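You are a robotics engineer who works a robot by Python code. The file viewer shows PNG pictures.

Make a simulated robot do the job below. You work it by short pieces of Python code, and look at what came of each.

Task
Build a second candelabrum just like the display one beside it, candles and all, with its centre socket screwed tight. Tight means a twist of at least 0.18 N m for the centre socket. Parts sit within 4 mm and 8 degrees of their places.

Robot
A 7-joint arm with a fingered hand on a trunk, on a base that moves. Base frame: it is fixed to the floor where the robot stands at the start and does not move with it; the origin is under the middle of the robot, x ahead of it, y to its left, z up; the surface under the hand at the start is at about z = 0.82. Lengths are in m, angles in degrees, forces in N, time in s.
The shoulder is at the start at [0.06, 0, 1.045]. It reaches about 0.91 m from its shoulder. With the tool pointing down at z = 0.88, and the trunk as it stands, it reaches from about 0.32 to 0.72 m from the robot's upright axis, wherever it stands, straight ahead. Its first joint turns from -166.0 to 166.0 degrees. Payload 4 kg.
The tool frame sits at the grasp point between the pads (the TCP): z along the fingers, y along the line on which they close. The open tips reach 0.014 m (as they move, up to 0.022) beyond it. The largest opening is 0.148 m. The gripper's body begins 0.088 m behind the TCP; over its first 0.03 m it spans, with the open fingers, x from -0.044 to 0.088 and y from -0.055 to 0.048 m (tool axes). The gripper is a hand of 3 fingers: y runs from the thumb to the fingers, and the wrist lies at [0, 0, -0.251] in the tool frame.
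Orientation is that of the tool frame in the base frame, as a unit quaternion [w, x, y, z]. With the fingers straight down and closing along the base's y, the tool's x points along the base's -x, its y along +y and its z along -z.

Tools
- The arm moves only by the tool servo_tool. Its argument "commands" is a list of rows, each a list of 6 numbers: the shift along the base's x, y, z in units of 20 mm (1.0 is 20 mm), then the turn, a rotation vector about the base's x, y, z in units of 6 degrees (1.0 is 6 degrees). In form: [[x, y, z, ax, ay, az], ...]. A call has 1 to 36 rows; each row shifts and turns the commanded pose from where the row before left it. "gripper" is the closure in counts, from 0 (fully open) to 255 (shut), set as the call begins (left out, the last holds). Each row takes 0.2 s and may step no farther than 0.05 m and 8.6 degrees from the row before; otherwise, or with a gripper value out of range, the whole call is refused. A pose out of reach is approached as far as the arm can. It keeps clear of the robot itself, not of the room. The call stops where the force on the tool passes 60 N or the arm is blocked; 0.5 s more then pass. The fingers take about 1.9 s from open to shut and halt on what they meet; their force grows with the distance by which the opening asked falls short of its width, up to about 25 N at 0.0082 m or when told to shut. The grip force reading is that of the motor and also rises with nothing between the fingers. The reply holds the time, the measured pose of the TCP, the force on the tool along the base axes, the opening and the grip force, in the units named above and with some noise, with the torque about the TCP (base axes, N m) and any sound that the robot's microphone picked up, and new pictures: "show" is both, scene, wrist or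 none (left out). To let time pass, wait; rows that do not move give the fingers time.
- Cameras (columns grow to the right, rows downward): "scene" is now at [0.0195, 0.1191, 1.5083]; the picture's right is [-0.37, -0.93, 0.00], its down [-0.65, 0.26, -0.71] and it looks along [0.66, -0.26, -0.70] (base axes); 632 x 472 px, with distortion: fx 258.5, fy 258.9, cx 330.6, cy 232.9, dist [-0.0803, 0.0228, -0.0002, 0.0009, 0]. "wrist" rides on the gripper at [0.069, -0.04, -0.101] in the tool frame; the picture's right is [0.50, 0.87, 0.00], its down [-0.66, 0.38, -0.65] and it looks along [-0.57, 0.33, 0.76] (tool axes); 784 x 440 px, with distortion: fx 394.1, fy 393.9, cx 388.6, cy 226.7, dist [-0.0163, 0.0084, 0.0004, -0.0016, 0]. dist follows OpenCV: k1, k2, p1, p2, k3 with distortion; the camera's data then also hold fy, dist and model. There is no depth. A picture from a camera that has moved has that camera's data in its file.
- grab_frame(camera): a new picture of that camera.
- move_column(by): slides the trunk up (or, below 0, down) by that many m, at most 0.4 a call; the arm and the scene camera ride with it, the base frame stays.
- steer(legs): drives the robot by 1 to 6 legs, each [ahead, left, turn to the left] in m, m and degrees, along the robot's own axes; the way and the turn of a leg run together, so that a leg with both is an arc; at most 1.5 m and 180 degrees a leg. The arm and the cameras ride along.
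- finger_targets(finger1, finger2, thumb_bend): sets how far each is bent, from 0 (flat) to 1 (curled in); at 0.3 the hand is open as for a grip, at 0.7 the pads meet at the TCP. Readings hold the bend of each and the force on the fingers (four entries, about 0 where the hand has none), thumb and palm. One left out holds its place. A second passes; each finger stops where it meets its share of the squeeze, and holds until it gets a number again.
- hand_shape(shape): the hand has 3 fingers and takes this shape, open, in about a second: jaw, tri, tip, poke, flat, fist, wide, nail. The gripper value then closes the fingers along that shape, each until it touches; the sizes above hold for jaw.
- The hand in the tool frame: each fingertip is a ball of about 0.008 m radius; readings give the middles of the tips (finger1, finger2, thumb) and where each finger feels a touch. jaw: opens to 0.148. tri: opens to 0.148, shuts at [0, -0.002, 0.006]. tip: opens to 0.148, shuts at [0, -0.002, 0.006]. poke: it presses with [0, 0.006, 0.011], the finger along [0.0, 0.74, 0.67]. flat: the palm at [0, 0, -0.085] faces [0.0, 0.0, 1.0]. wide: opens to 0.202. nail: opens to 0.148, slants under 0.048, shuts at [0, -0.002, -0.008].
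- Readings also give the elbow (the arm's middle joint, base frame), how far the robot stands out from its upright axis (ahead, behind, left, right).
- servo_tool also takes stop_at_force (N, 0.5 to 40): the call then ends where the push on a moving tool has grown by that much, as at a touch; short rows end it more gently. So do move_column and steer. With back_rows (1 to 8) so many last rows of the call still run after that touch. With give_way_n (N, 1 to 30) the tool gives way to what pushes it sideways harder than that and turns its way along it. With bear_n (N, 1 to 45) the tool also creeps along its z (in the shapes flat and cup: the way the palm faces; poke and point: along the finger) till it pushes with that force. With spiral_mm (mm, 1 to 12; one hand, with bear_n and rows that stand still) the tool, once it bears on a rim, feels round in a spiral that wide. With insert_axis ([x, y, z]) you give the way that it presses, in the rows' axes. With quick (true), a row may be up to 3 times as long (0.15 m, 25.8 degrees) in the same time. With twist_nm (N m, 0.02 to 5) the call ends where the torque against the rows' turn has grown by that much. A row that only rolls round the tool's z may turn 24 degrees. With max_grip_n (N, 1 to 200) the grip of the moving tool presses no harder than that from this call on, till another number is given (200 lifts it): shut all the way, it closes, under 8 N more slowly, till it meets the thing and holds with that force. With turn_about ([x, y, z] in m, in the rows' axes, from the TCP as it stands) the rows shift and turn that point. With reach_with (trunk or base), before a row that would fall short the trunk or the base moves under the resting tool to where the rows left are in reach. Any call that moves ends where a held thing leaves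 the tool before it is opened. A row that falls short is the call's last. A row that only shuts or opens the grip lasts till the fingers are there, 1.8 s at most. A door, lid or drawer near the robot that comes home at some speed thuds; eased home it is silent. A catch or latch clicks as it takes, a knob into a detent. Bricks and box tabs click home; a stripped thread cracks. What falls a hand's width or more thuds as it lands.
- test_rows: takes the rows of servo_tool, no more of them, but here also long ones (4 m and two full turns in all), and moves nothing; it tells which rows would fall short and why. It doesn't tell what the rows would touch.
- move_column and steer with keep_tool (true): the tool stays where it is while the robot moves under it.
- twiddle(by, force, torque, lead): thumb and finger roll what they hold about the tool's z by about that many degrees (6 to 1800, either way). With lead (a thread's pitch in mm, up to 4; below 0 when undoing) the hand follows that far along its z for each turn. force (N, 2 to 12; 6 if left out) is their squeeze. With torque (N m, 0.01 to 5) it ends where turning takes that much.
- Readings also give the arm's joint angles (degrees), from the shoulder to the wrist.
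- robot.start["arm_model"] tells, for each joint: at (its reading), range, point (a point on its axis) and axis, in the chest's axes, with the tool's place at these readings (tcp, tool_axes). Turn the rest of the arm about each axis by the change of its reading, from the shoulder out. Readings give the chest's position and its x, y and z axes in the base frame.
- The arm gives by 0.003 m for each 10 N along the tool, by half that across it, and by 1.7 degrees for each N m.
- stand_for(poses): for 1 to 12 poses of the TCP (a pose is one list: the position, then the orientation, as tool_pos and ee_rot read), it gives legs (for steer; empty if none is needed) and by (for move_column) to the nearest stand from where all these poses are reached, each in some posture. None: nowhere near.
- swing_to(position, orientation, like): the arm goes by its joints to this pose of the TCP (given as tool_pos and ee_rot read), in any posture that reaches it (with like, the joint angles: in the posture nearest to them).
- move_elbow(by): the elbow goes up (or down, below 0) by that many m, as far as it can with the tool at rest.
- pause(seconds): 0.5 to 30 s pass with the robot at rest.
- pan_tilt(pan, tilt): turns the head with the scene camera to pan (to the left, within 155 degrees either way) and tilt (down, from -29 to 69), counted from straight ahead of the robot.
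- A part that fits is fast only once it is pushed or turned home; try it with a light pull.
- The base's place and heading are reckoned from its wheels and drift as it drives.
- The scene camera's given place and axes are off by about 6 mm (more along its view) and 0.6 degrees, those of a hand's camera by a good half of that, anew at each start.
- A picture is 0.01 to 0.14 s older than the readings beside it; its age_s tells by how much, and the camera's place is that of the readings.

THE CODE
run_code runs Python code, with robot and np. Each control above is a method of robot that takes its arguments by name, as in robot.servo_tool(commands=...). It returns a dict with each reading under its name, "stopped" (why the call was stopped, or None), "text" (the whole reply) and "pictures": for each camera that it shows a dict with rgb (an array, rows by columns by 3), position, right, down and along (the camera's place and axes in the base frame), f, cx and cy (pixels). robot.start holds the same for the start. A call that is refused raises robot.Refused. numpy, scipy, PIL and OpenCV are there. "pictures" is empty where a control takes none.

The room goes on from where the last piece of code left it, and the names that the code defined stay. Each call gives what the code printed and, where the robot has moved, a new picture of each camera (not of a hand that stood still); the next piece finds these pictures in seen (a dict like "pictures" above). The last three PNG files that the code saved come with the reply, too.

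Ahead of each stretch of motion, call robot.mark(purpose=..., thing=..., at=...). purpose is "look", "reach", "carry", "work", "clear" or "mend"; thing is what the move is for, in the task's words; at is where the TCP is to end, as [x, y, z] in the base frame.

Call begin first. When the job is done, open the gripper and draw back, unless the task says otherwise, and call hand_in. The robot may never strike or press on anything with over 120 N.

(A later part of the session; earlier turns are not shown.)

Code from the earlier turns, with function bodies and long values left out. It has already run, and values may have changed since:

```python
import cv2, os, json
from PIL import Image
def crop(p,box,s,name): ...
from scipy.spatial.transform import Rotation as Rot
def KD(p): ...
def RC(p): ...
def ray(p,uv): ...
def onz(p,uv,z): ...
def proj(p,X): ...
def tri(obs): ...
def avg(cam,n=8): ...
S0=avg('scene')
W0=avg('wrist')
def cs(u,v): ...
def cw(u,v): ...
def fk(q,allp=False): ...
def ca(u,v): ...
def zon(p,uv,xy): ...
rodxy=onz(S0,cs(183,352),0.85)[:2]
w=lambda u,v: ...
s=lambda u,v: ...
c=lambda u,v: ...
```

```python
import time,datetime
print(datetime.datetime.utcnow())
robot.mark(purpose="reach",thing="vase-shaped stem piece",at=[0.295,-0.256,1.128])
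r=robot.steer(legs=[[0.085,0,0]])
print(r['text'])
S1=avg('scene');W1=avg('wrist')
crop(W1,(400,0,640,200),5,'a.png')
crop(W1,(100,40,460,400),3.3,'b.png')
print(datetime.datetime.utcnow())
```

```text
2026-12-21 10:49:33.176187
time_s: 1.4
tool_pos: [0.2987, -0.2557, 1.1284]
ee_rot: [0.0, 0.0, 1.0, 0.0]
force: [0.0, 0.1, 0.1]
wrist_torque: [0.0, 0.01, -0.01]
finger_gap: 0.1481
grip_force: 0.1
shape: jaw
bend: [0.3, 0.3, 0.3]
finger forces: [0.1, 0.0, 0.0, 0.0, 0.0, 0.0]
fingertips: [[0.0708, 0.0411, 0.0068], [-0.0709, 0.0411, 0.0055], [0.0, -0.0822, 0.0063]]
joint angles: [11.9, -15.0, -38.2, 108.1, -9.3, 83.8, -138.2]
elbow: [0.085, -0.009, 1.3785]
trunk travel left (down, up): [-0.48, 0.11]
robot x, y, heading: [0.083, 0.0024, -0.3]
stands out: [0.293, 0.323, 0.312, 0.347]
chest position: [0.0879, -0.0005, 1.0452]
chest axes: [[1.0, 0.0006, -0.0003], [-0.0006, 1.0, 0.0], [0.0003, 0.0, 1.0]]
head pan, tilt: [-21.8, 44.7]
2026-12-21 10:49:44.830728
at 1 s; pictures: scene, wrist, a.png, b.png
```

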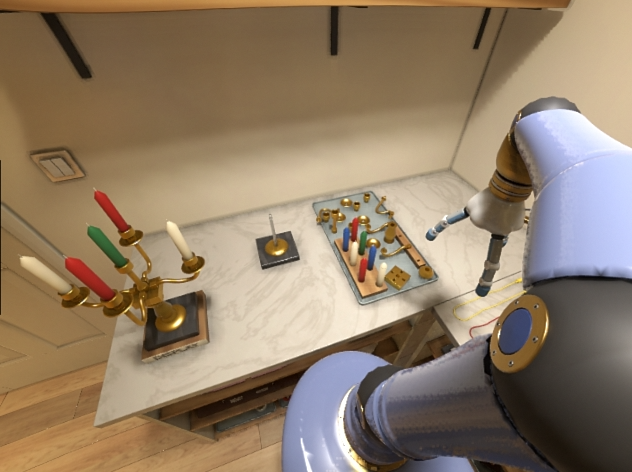

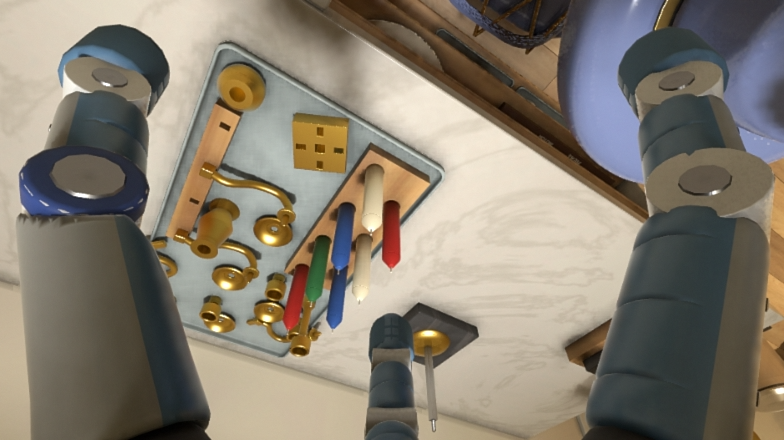

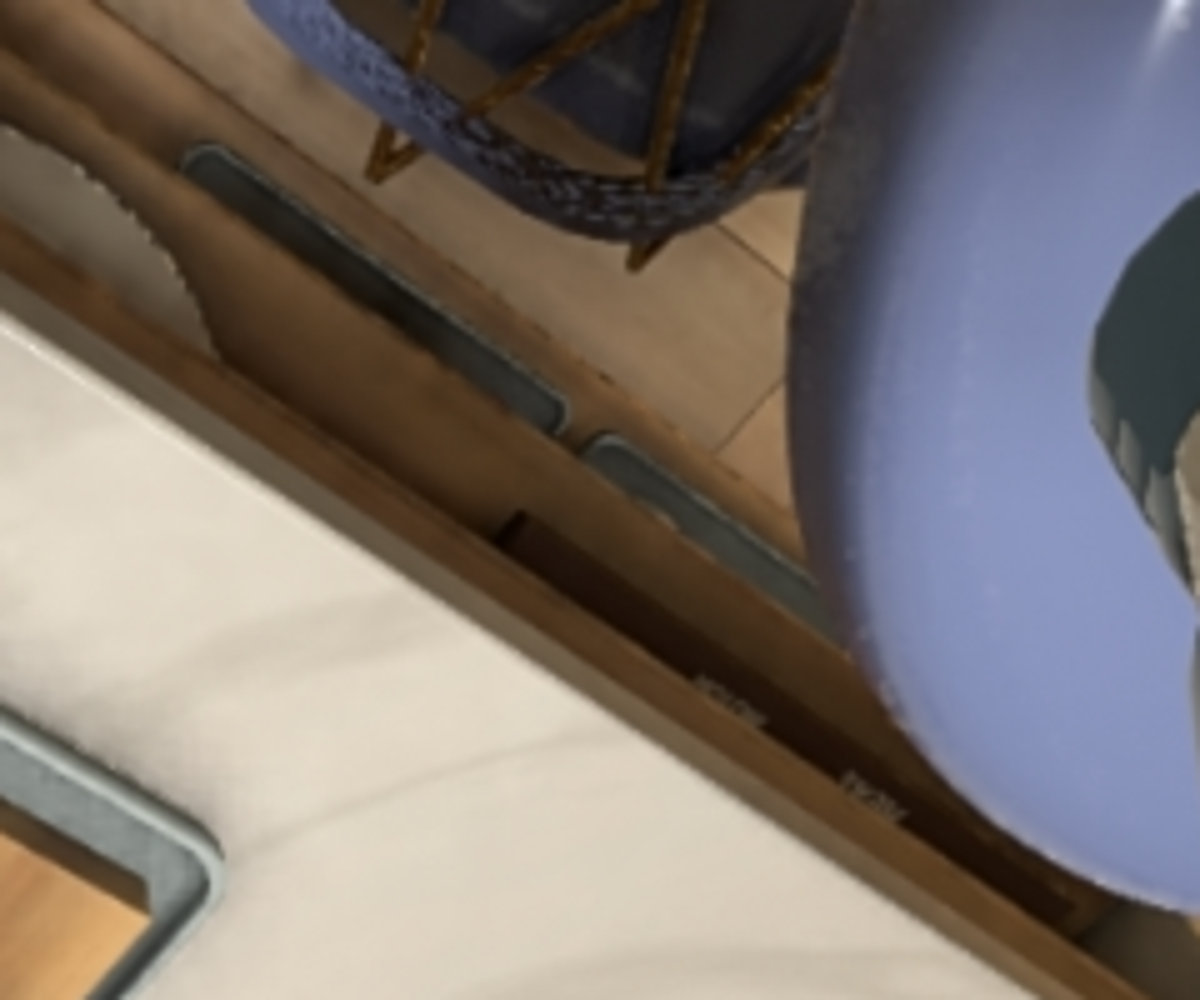

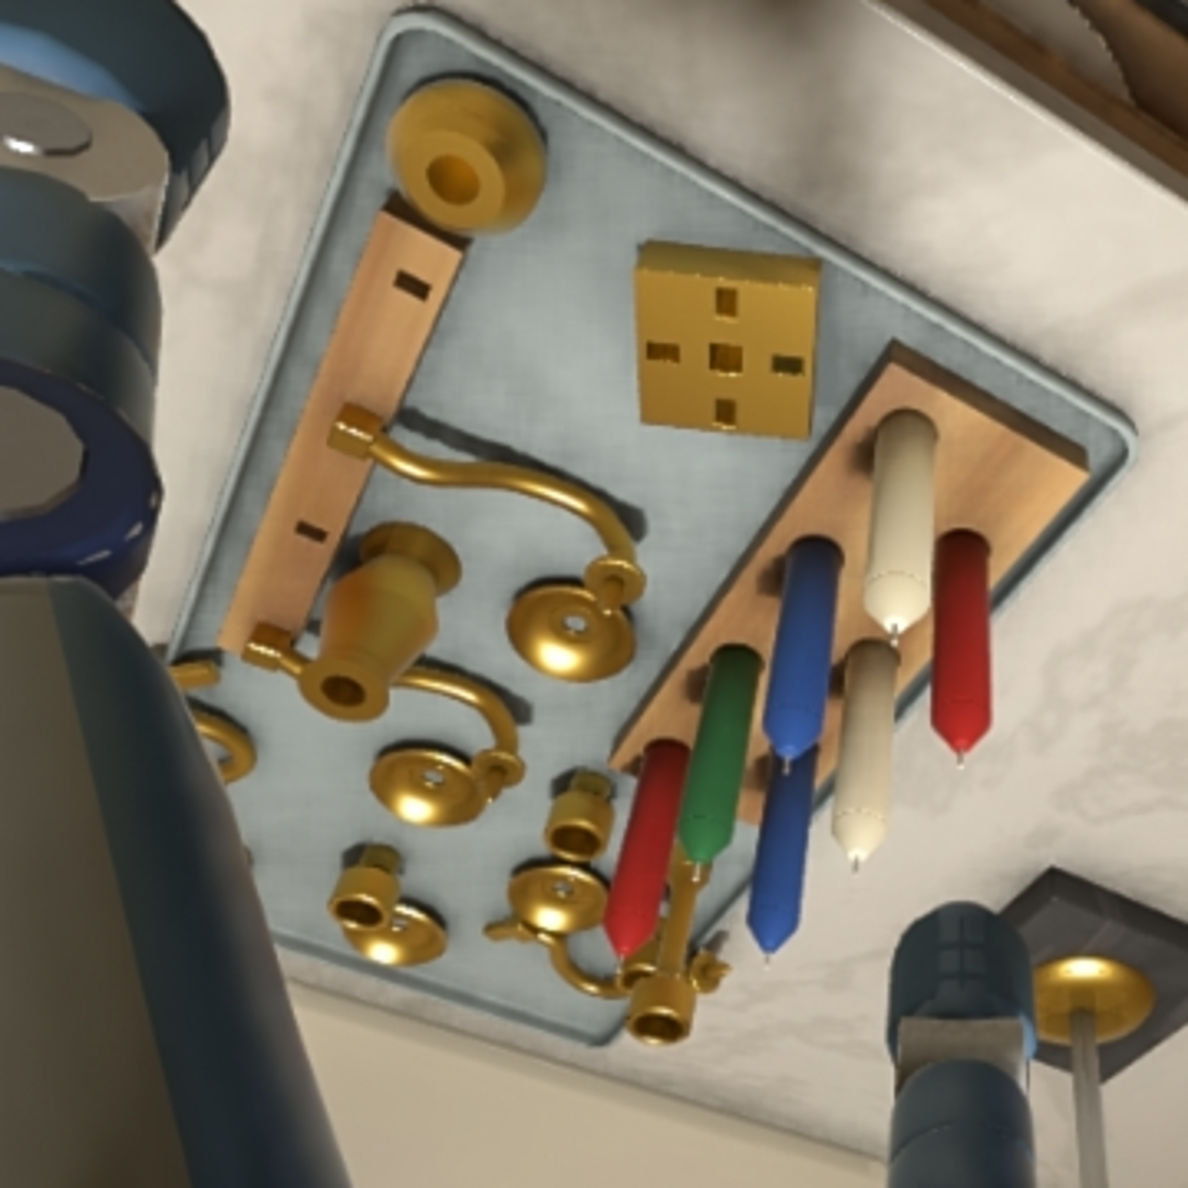

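```python
L=[robot.grab_frame(camera='wrist') for i in range(5)]
print(L[0].keys()); print(L[0]['text'])
for r_ in L: print(r_.get('tool_pos'),r_.get('ee_rot'),r_['pictures']['wrist']['position'],r_['pictures']['wrist']['along'],r_['pictures']['wrist']['right'])
print(S1['position'],S1['along'])
print(robot.test_rows(commands=[[15,-3.5,-5,0,0,0]])['text'])
```

```text
dict_keys(['stopped', 'text', 'taken', 'pictures'])
taken
None None [ 0.2283 -0.2966  1.2292] [ 0.5655  0.3264 -0.7575] [-0.4994  0.8664  0.0005]
None None [ 0.2283 -0.2966  1.2292] [ 0.5655  0.3264 -0.7575] [-0.4994  0.8664  0.0005]
None None [ 0.2283 -0.2966  1.2292] [ 0.5655  0.3264 -0.7575] [-0.4994  0.8664  0.0005]
None None [ 0.2283 -0.2966  1.2292] [ 0.5655  0.3264 -0.7575] [-0.4994  0.8664  0.0005]
None None [ 0.2283 -0.2966  1.2292] [ 0.5655  0.3264 -0.7575] [-0.4994  0.8664  0.0005]
[0.1075 0.1189 1.5083] [ 0.6596 -0.2639 -0.7038]
every row is in reach
fingertips at the last pose, as now bent (base frame): [[0.527, -0.285, 1.022], [0.669, -0.285, 1.022], [0.598, -0.408, 1.022]]
at 1 s; pictures: scene, wrist
```

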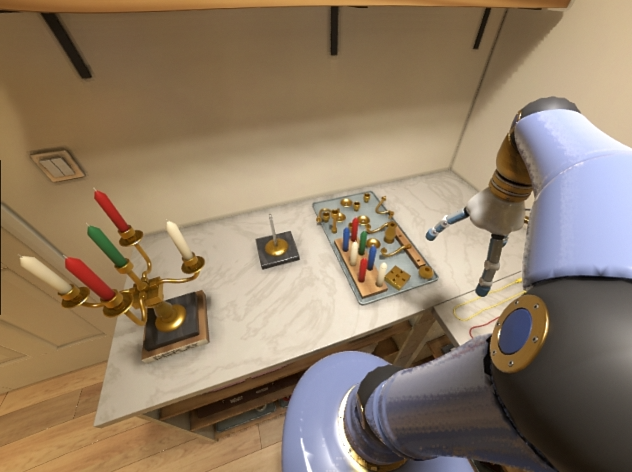

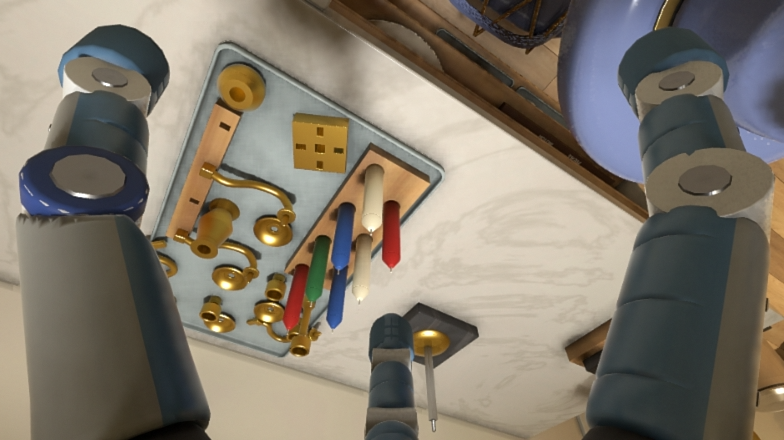

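```python
import pickle
from scipy.spatial.transform import Slerp
R0=np.diag([-1.,1,-1])
def Rz(a): return Rot.from_euler('z',a,degrees=True).as_matrix()
def Rv(ax,a):
    ax=np.array(ax,float); return Rot.from_rotvec(ax/np.linalg.norm(ax)*np.radians(a)).as_matrix()
def ori(psi,tilt=0,az=0):
    # tool z leans by tilt toward azimuth az
    a=np.radians(az); return Rv([np.sin(a),-np.cos(a),0],tilt)@Rz(psi)@R0
def q2R(q): return Rot.from_quat([q[1],q[2],q[3],q[0]]).as_matrix()
def R2q(R):
    q=Rot.from_matrix(R).as_quat(); return [q[3],q[0],q[1],q[2]]
def orth(M):
    u,s,v=np.linalg.svd(M); return u@v
CAM_R=orth(R0.T@RC(W0).T)      # camera axes (columns) in the tool frame, as given
CAM_T=np.array([0.069,-0.04,-0.101])
def toolpose(p):
    Rt=orth(RC(p).T)@CAM_R.T; return np.array(p['position'])-Rt@CAM_T,Rt
def here(): return toolpose(robot.grab_frame(camera='wrist')['pictures']['wrist'])
LOG=[];LAST={}
def rows_for(p0,Ra,wps,v=0.04,w=7.5,ease=True):
    # flowing path through waypoints [(pos,R)], corners are kept
    P=[np.array(p0,float)]+[np.array(a,float) for a,b in wps];Rs=[Ra]+[b for a,b in wps]
    seg=[max(np.linalg.norm(P[i+1]-P[i])/v,np.degrees(Rot.from_matrix(Rs[i+1]@Rs[i].T).magnitude())/w,1e-6) for i in range(len(wps))]
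    out=[];pp,Rp=P[0],Rs[0]
    for i,sg in enumerate(seg):
        n=max(1,int(np.ceil(sg-1e-6)));st=[1.]*n
        if ease and sg>1.0:
            if i==0: st=[.5]+st
            if i==len(seg)-1: st=st+[.5]
        ts=np.cumsum(st)/np.sum(st)
        rv=Rot.from_matrix(Rs[i+1]@Rs[i].T).as_rotvec()
        for t in ts:
            p=P[i]+t*(P[i+1]-P[i]);R=Rot.from_rotvec(rv*t).as_matrix()@Rs[i]
            out.append(list((p-pp)/0.02)+list(np.degrees(Rot.from_matrix(R@Rp.T).as_rotvec())/6));pp,Rp=p,R
    return [[float(x) for x in r] for r in out]
def brief(r):
    print('t',r['time_s'],'stop',r['stopped'],'pos',r['tool_pos'],'F',r['force'],'T',r['wrist_torque'],'gap',r['finger_gap'],'grip',r['grip_force'],'ff',r['finger forces'],'q',r['joint angles'],'chest z',r['chest position'][2])
    std=('time_s','tool_pos','ee_rot','force:','wrist_torque','finger_gap','grip_force','shape','bend','finger forces','fingertips','joint angles','elbow','trunk travel','robot x','stands out','chest','head pan')
    for l in r['text'].split('\n'):
        if not l.startswith(std): print('   >>',l)
def go(wps,v=0.04,w=7.5,ease=True,extra=0,quiet=False,**kw):
    global LAST
    p,R=here(); rows=rows_for(p,R,wps,v,w,ease)+[[0.]*6]*extra
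    while rows:
        r=robot.servo_tool(commands=rows[:36],**kw); rows=rows[36:]
        if r['stopped']: break
    LAST=r; p2,R2=here(); LOG.append((r['tool_pos'],r['ee_rot'],p2,R2))
    if not quiet:
        brief(r); print('   at',p2,'err mm',((p2-wps[-1][0])*1000).round(1),'deg',np.degrees(Rot.from_matrix(R2@wps[-1][1].T).as_rotvec()).round(2))
    return r
V={'W0':W0,'W1':W1,'S0':S0,'S1':S1}
def snap(n,cam='wrist',k=5):
    V[n]=avg(cam,k); V[n]['tips']=LAST.get('fingertips'); return V[n]
robot.mark(purpose="reach",thing="vase-shaped stem piece",at=[0.635,-0.325,0.885])
r=robot.move_column(by=0.10,keep_tool=True);brief(r)
snap('S2','scene');snap('W2')
go([([0.43,-0.29,1.09],ori(-20))],gripper=60)
snap('W3')
go([([0.55,-0.315,1.04],ori(-40))],gripper=110)
snap('W4');snap('S4','scene')
crop(V['W3'],(0,0,784,440),1.6,'a.png');crop(V['W4'],(0,0,784,440),1.6,'b.png')
```

```text
t 3.7 stop None pos [0.2981, -0.2566, 1.1267] F [0.4, 0.4, 0.1] T [0.0, -0.01, 0.01] gap 0.1481 grip 0.1 ff [0.0, 0.0, 0.1, 0.0, 0.0, 0.0] q [11.8, -11.4, -42.4, 123.4, -8.4, 65.4, -140.1] chest z 1.1446
t 5.3 stop None pos [0.431, -0.2913, 1.0916] F [-0.2, 0.4, -0.3] T [-0.03, -0.02, 0.0] gap 0.11 grip 0.0 ff [0.0, 0.0, 0.0, 0.1, 0.0, 0.1] q [11.2, 15.1, -40.3, 106.8, 11.0, 62.2, -125.8] chest z 1.1446
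   >> joints allow a turn about the tool's z of: [350.0, -50.0]
   at [ 0.431  -0.2892  1.091 ] err mm [1.  0.8 1. ] deg [0.08 0.17 0.05]
t 7.0 stop None pos [0.5514, -0.3159, 1.041] F [-0.1, -0.1, 0.5] T [-0.02, -0.01, -0.01] gap 0.0846 grip 0.0 ff [0.0, 0.0, 0.0, 0.0, 0.0, 0.0] q [13.6, 36.7, -36.6, 85.8, 22.8, 65.1, -104.2] chest z 1.1446
   >> joints allow a turn about the tool's z of: [300.0, -80.0]
   at [ 0.5508 -0.3163  1.0412] err mm [ 0.8 -1.3  1.2] deg [-0.31  0.15 -0.16]
at 7 s; pictures: scene, wrist, a.png, b.png
```

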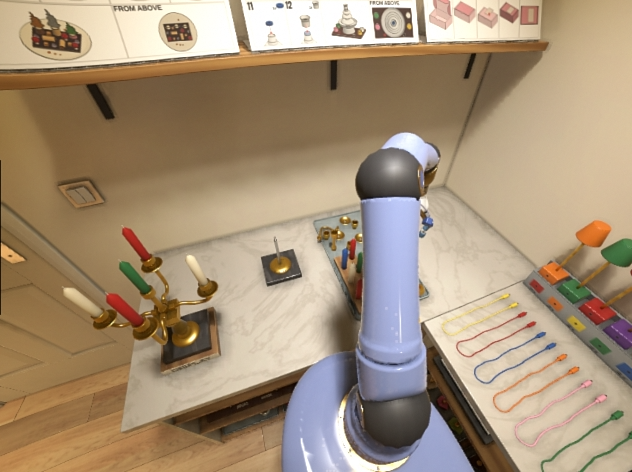

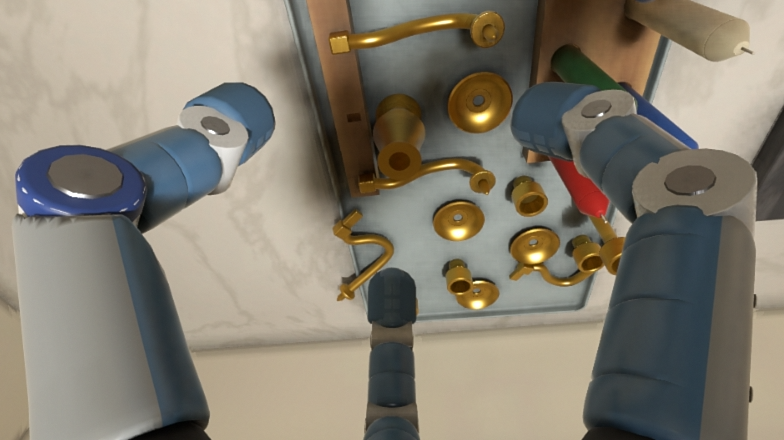

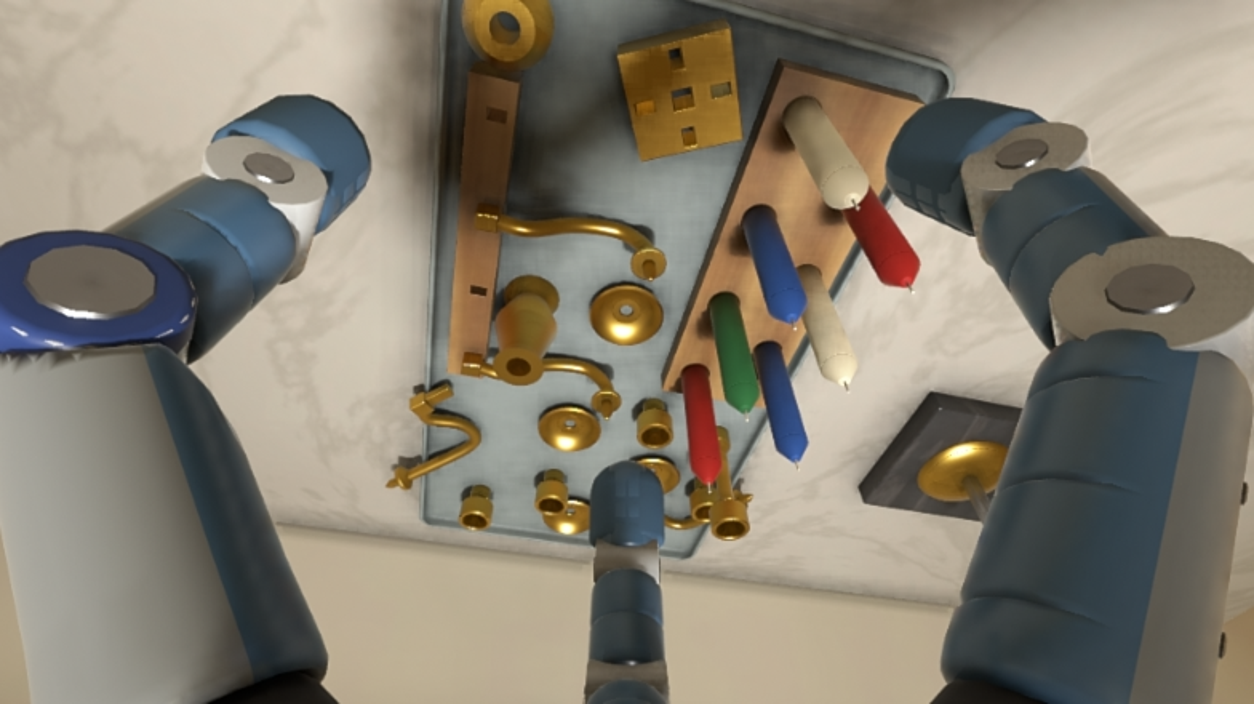

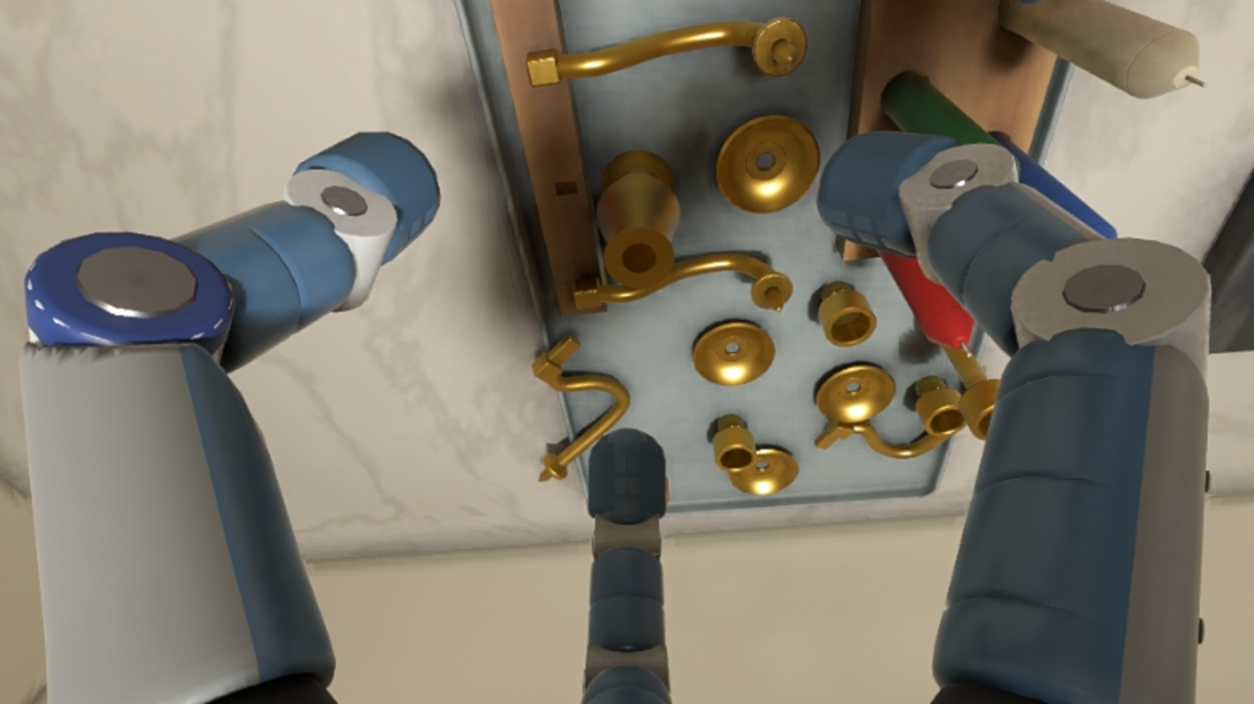

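```python
def rect(p,z,x0,x1,y0,y1,res=0.001):
    xs=np.arange(x1,x0,-res);ys=np.arange(y1,y0,-res)
    X,Y=np.meshgrid(xs,ys,indexing='ij');Pw=np.stack([X.ravel(),Y.ravel(),np.full(X.size,z)],1)
    uv=projf(p,Pw).reshape(X.shape+(2,)).astype(np.float32)
    return cv2.remap(p['rgb'],uv[...,0],uv[...,1],cv2.INTER_CUBIC),uv
def projf(p,X):
    c=(np.atleast_2d(X)-p['position'])@RC(p).T
    zc=np.maximum(c[:,2],1e-3);x=c[:,0]/zc;y=c[:,1]/zc;r2=x*x+y*y;k1,k2,p1,p2,k3=p['dist']
    f=1+k1*r2+k2*r2*r2
    u=(x*f+2*p1*x*y+p2*(r2+2*x*x))*p['f']+p['cx'];v=(y*f+p1*(r2+2*y*y)+2*p2*x*y)*p['fy']+p['cy']
    return np.stack([u,v],1)
ims=[rect(V[n],0.822,0.38,0.98,-0.55,0.05)[0] for n in ('W0','W2','W3','W4')]
Image.fromarray(np.vstack([np.hstack(ims[:2]),np.hstack(ims[2:])])).save('a.png')
print(LOG)
```

```text
[([0.431, -0.2913, 1.0916], [-0.001, 0.171, 0.985, 0.001], array([ 0.431 , -0.2892,  1.091 ]), array([[-0.94  ,  0.3412, -0.0029],
       [ 0.3412,  0.94  ,  0.0015],
       [ 0.0032,  0.0004, -1.    ]])), ([0.5514, -0.3159, 1.041], [-0.001, 0.343, 0.939, -0.003], array([ 0.5508, -0.3163,  1.0412]), array([[-0.7643,  0.6449, -0.0027],
       [ 0.6449,  0.7642, -0.0054],
       [-0.0014, -0.0059, -1.    ]]))]
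at 7 s; pictures: a.png
```

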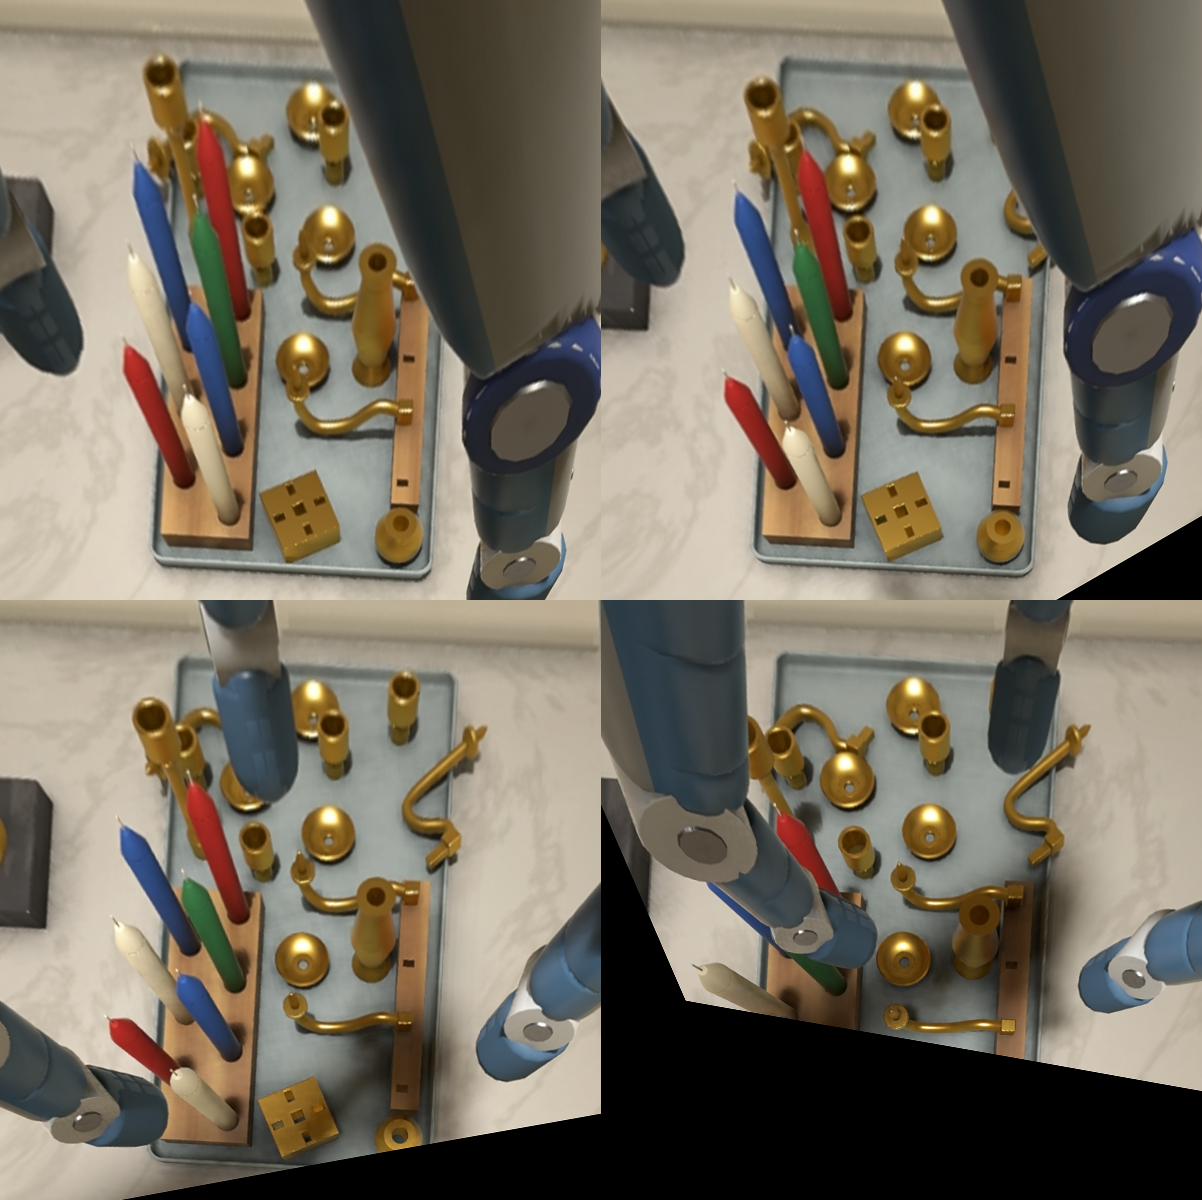

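```python
def zoom(p,box,s,name=None,grid=10,pts=None,lines=None):
    x0,y0,x1,y1=box
    M=np.array([[s,0,-x0*s],[0,s,-y0*s]],float)
    im=cv2.warpAffine(p['rgb'],M,(int((x1-x0)*s),int((y1-y0)*s)),flags=cv2.INTER_CUBIC)
    im=np.ascontiguousarray(im)
    if grid:
        for x in range(int(np.ceil(x0/grid))*grid,int(x1),grid):
            X=int(round((x-x0)*s));cv2.line(im,(X,0),(X,6),(255,255,0),1)
            if (x//grid)%2==0: cv2.putText(im,str(x),(X-12,18),0,0.38,(255,255,0),1)
        for y in range(int(np.ceil(y0/grid))*grid,int(y1),grid):
            Y=int(round((y-y0)*s));cv2.line(im,(0,Y),(6,Y),(255,255,0),1)
            if (y//grid)%2==0: cv2.putText(im,str(y),(8,Y+4),0,0.38,(255,255,0),1)
    if pts is not None:
        for u,v in np.reshape(pts,(-1,2)):
            if np.isfinite(u) and abs(u)<5000 and abs(v)<5000: cv2.circle(im,(int(round((u-x0)*s*8)),int(round((v-y0)*s*8))),10,(255,0,255),-1,cv2.LINE_AA,3)
    if lines is not None:
        for l in lines:
            l=np.clip((np.array(l)-[x0,y0])*s*8,-1e6,1e6).round().astype(np.int32);cv2.polylines(im,[l],False,(0,255,255),1,cv2.LINE_AA,3)
    if name: Image.fromarray(im).save(name)
    return im
def tile(ims,name,cols=None):
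    cols=cols or len(ims);h=max(i.shape[0] for i in ims);w=max(i.shape[1] for i in ims)
    rows=int(np.ceil(len(ims)/cols));out=np.zeros((rows*h,cols*w,3),np.uint8)
    for k,i in enumerate(ims): out[k//cols*h:k//cols*h+i.shape[0],k%cols*w:k%cols*w+i.shape[1]]=i
    Image.fromarray(out).save(name)
print(tri([(V['W2'],(203.5,249)),(V['W3'],(324,229)),(V['W4'],(399.5,161))]))
zoom(V['W4'],(320,0,640,330),3.5,'a.png')
```

```text
(array([ 0.6269, -0.3222,  0.8857]), [array([0.5, 0.1]), array([-0.8,  0.1]), array([ 0.3, -0.2])])
at 7 s; pictures: a.png
```

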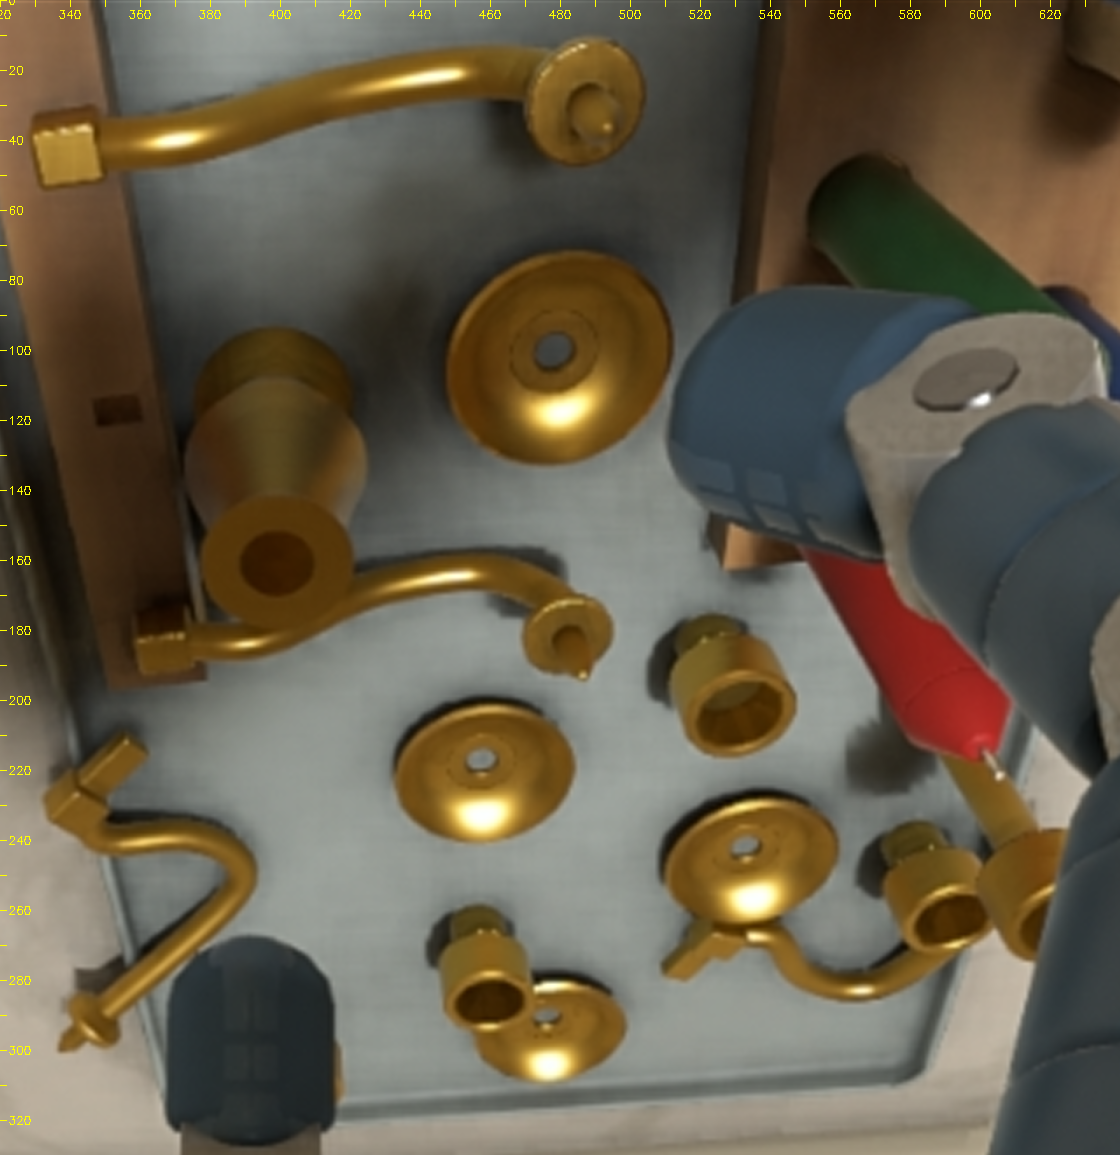

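```python
go([([0.627,-0.322,0.955],ori(-55))],gripper=150)
snap('W5')
print(LAST['fingertips'],LAST['bend'])
zoom(V['W5'],(200,0,784,360),2.2,'a.png')
```

```text
t 8.6 stop None pos [0.627, -0.322, 0.9536] F [-0.8, 0.4, -0.2] T [0.0, -0.01, 0.02] gap 0.0607 grip 0.1 ff [0.0, 0.0, 0.0, 0.0, 0.1, 0.0] q [14.6, 54.3, -35.4, 71.0, 31.6, 64.1, -87.4] chest z 1.1447
   >> joints allow a turn about the tool's z of: [270.0, -130.0]
   at [ 0.6248 -0.3231  0.9543] err mm [-2.2 -1.1 -0.7] deg [ 0.02 -0.05  0.22]
[[0.0331, 0.0194, 0.0058], [-0.0333, 0.0194, 0.0062], [-0.0001, -0.0384, 0.0059]] [0.54, 0.53, 0.54]
at 9 s; pictures: scene, wrist, a.png
```

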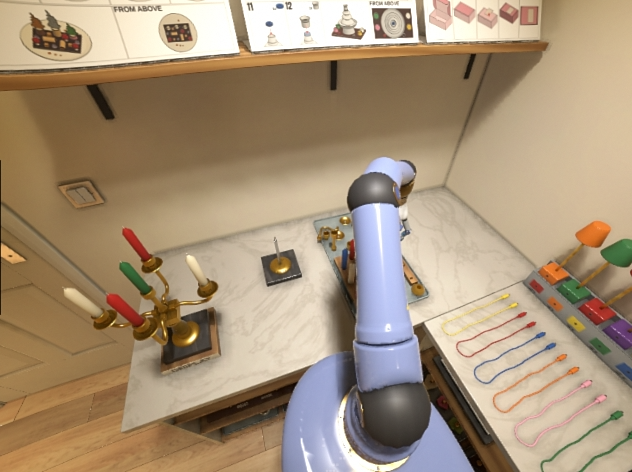

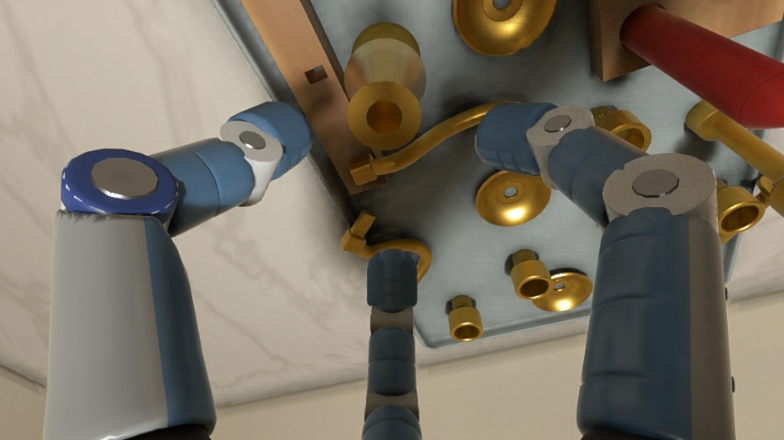

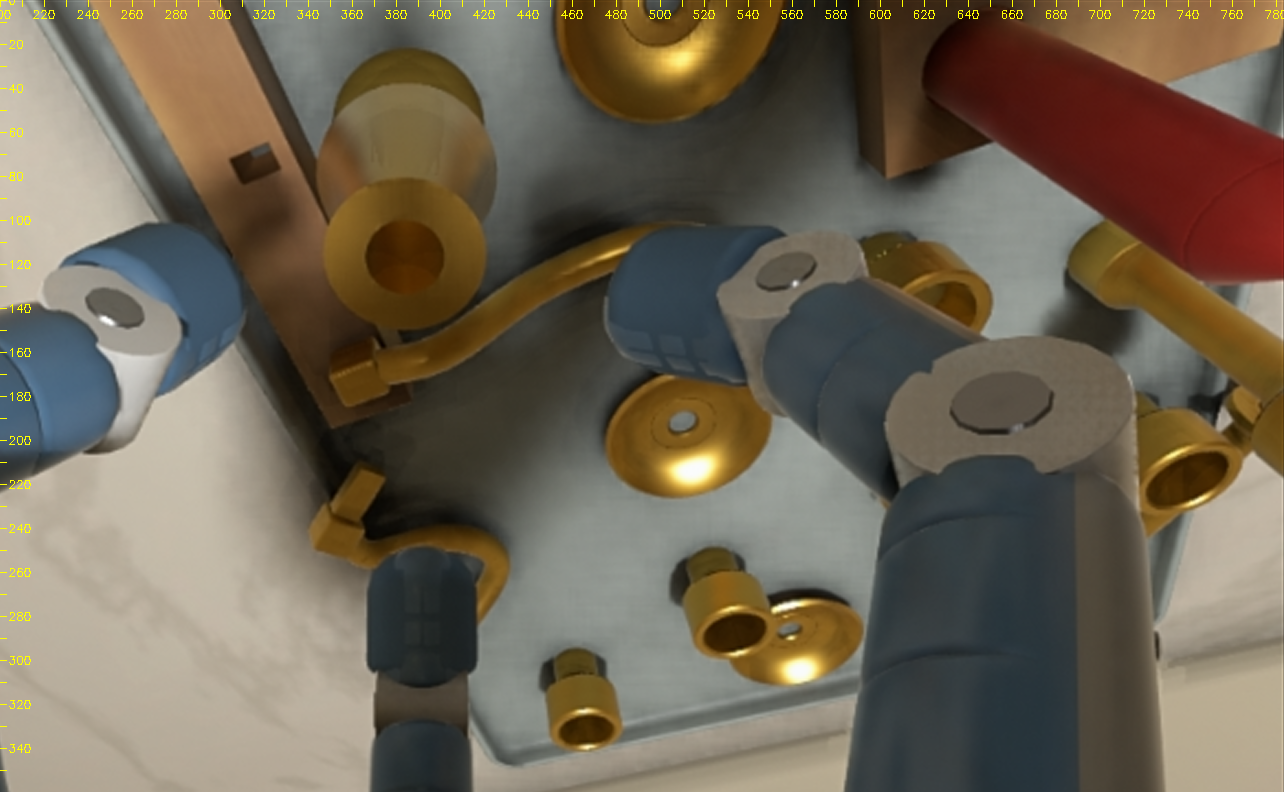

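```python
for i in range(4):
    r=robot.pause(seconds=0.5); p=robot.grab_frame(camera='wrist')['pictures']['wrist']
    print(r['tool_pos'],r['ee_rot'],r['joint angles'],r['chest position'],toolpose(p)[0],p['along'],p['right'], fk(r['joint angles'])[0]+r['chest position'])
```

```text
[0.6268, -0.322, 0.9536] [0.002, 0.46, 0.888, 0.001] [14.6, 54.3, -35.4, 71.1, 31.6, 64.0, -87.5] [0.0872, -0.0005, 1.1447] [ 0.6246 -0.323   0.9543] [ 0.595  -0.2727 -0.756 ] [0.4176 0.9087 0.0008] [ 0.6255 -0.323   0.9529]
[0.6268, -0.322, 0.9537] [0.002, 0.46, 0.888, 0.001] [14.6, 54.2, -35.4, 71.1, 31.6, 64.0, -87.5] [0.0872, -0.0005, 1.1447] [ 0.6246 -0.3231  0.9543] [ 0.5951 -0.2727 -0.756 ] [0.4175 0.9087 0.0007] [ 0.6258 -0.3231  0.9539]
[0.6268, -0.322, 0.9537] [0.002, 0.46, 0.888, 0.001] [14.6, 54.3, -35.4, 71.1, 31.6, 64.0, -87.5] [0.0872, -0.0005, 1.1447] [ 0.6246 -0.323   0.9543] [ 0.5951 -0.2727 -0.756 ] [0.4174 0.9087 0.0008] [ 0.6255 -0.323   0.9529]
[0.6268, -0.322, 0.9537] [0.002, 0.46, 0.888, 0.001] [14.6, 54.3, -35.4, 71.1, 31.6, 64.0, -87.5] [0.0872, -0.0005, 1.1447] [ 0.6246 -0.3231  0.9543] [ 0.5951 -0.2727 -0.756 ] [0.4174 0.9087 0.0007] [ 0.6255 -0.323   0.9529]
at 11 s; pictures: scene, wrist
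```

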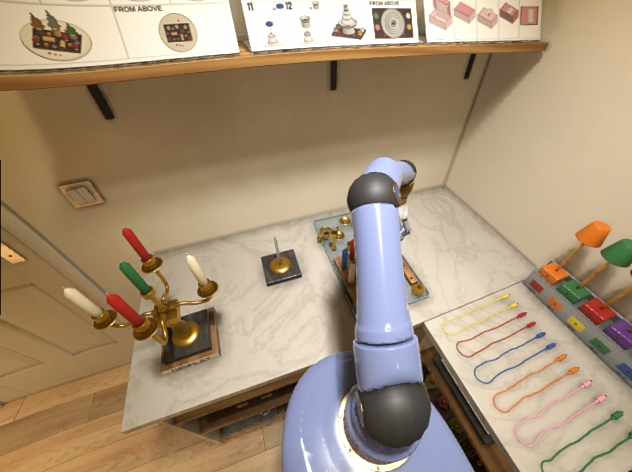

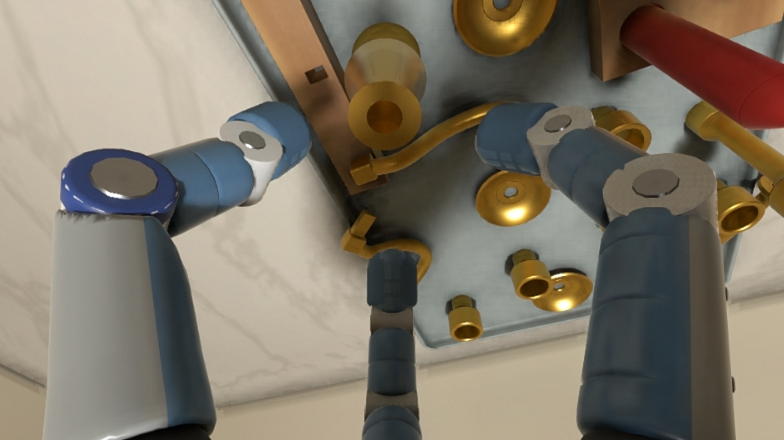

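```python
from scipy.ndimage import map_coordinates,gaussian_filter
def circ(c,r,n=48,a0=0,a1=360,R=None):
    a=np.radians(np.linspace(a0,a1,n));L=np.stack([r*np.cos(a),r*np.sin(a),0*a],1)
    if R is not None: L=L@R.T
    return np.array(c)+L
ims=[]
for n,box in [('W2',(140,60,460,440)),('W3',(230,0,600,380))]:
    zoom(V[n],box,3.0,'a.png' if n=='W2' else 'b.png')
```

```text
at 11 s; pictures: a.png, b.png
```

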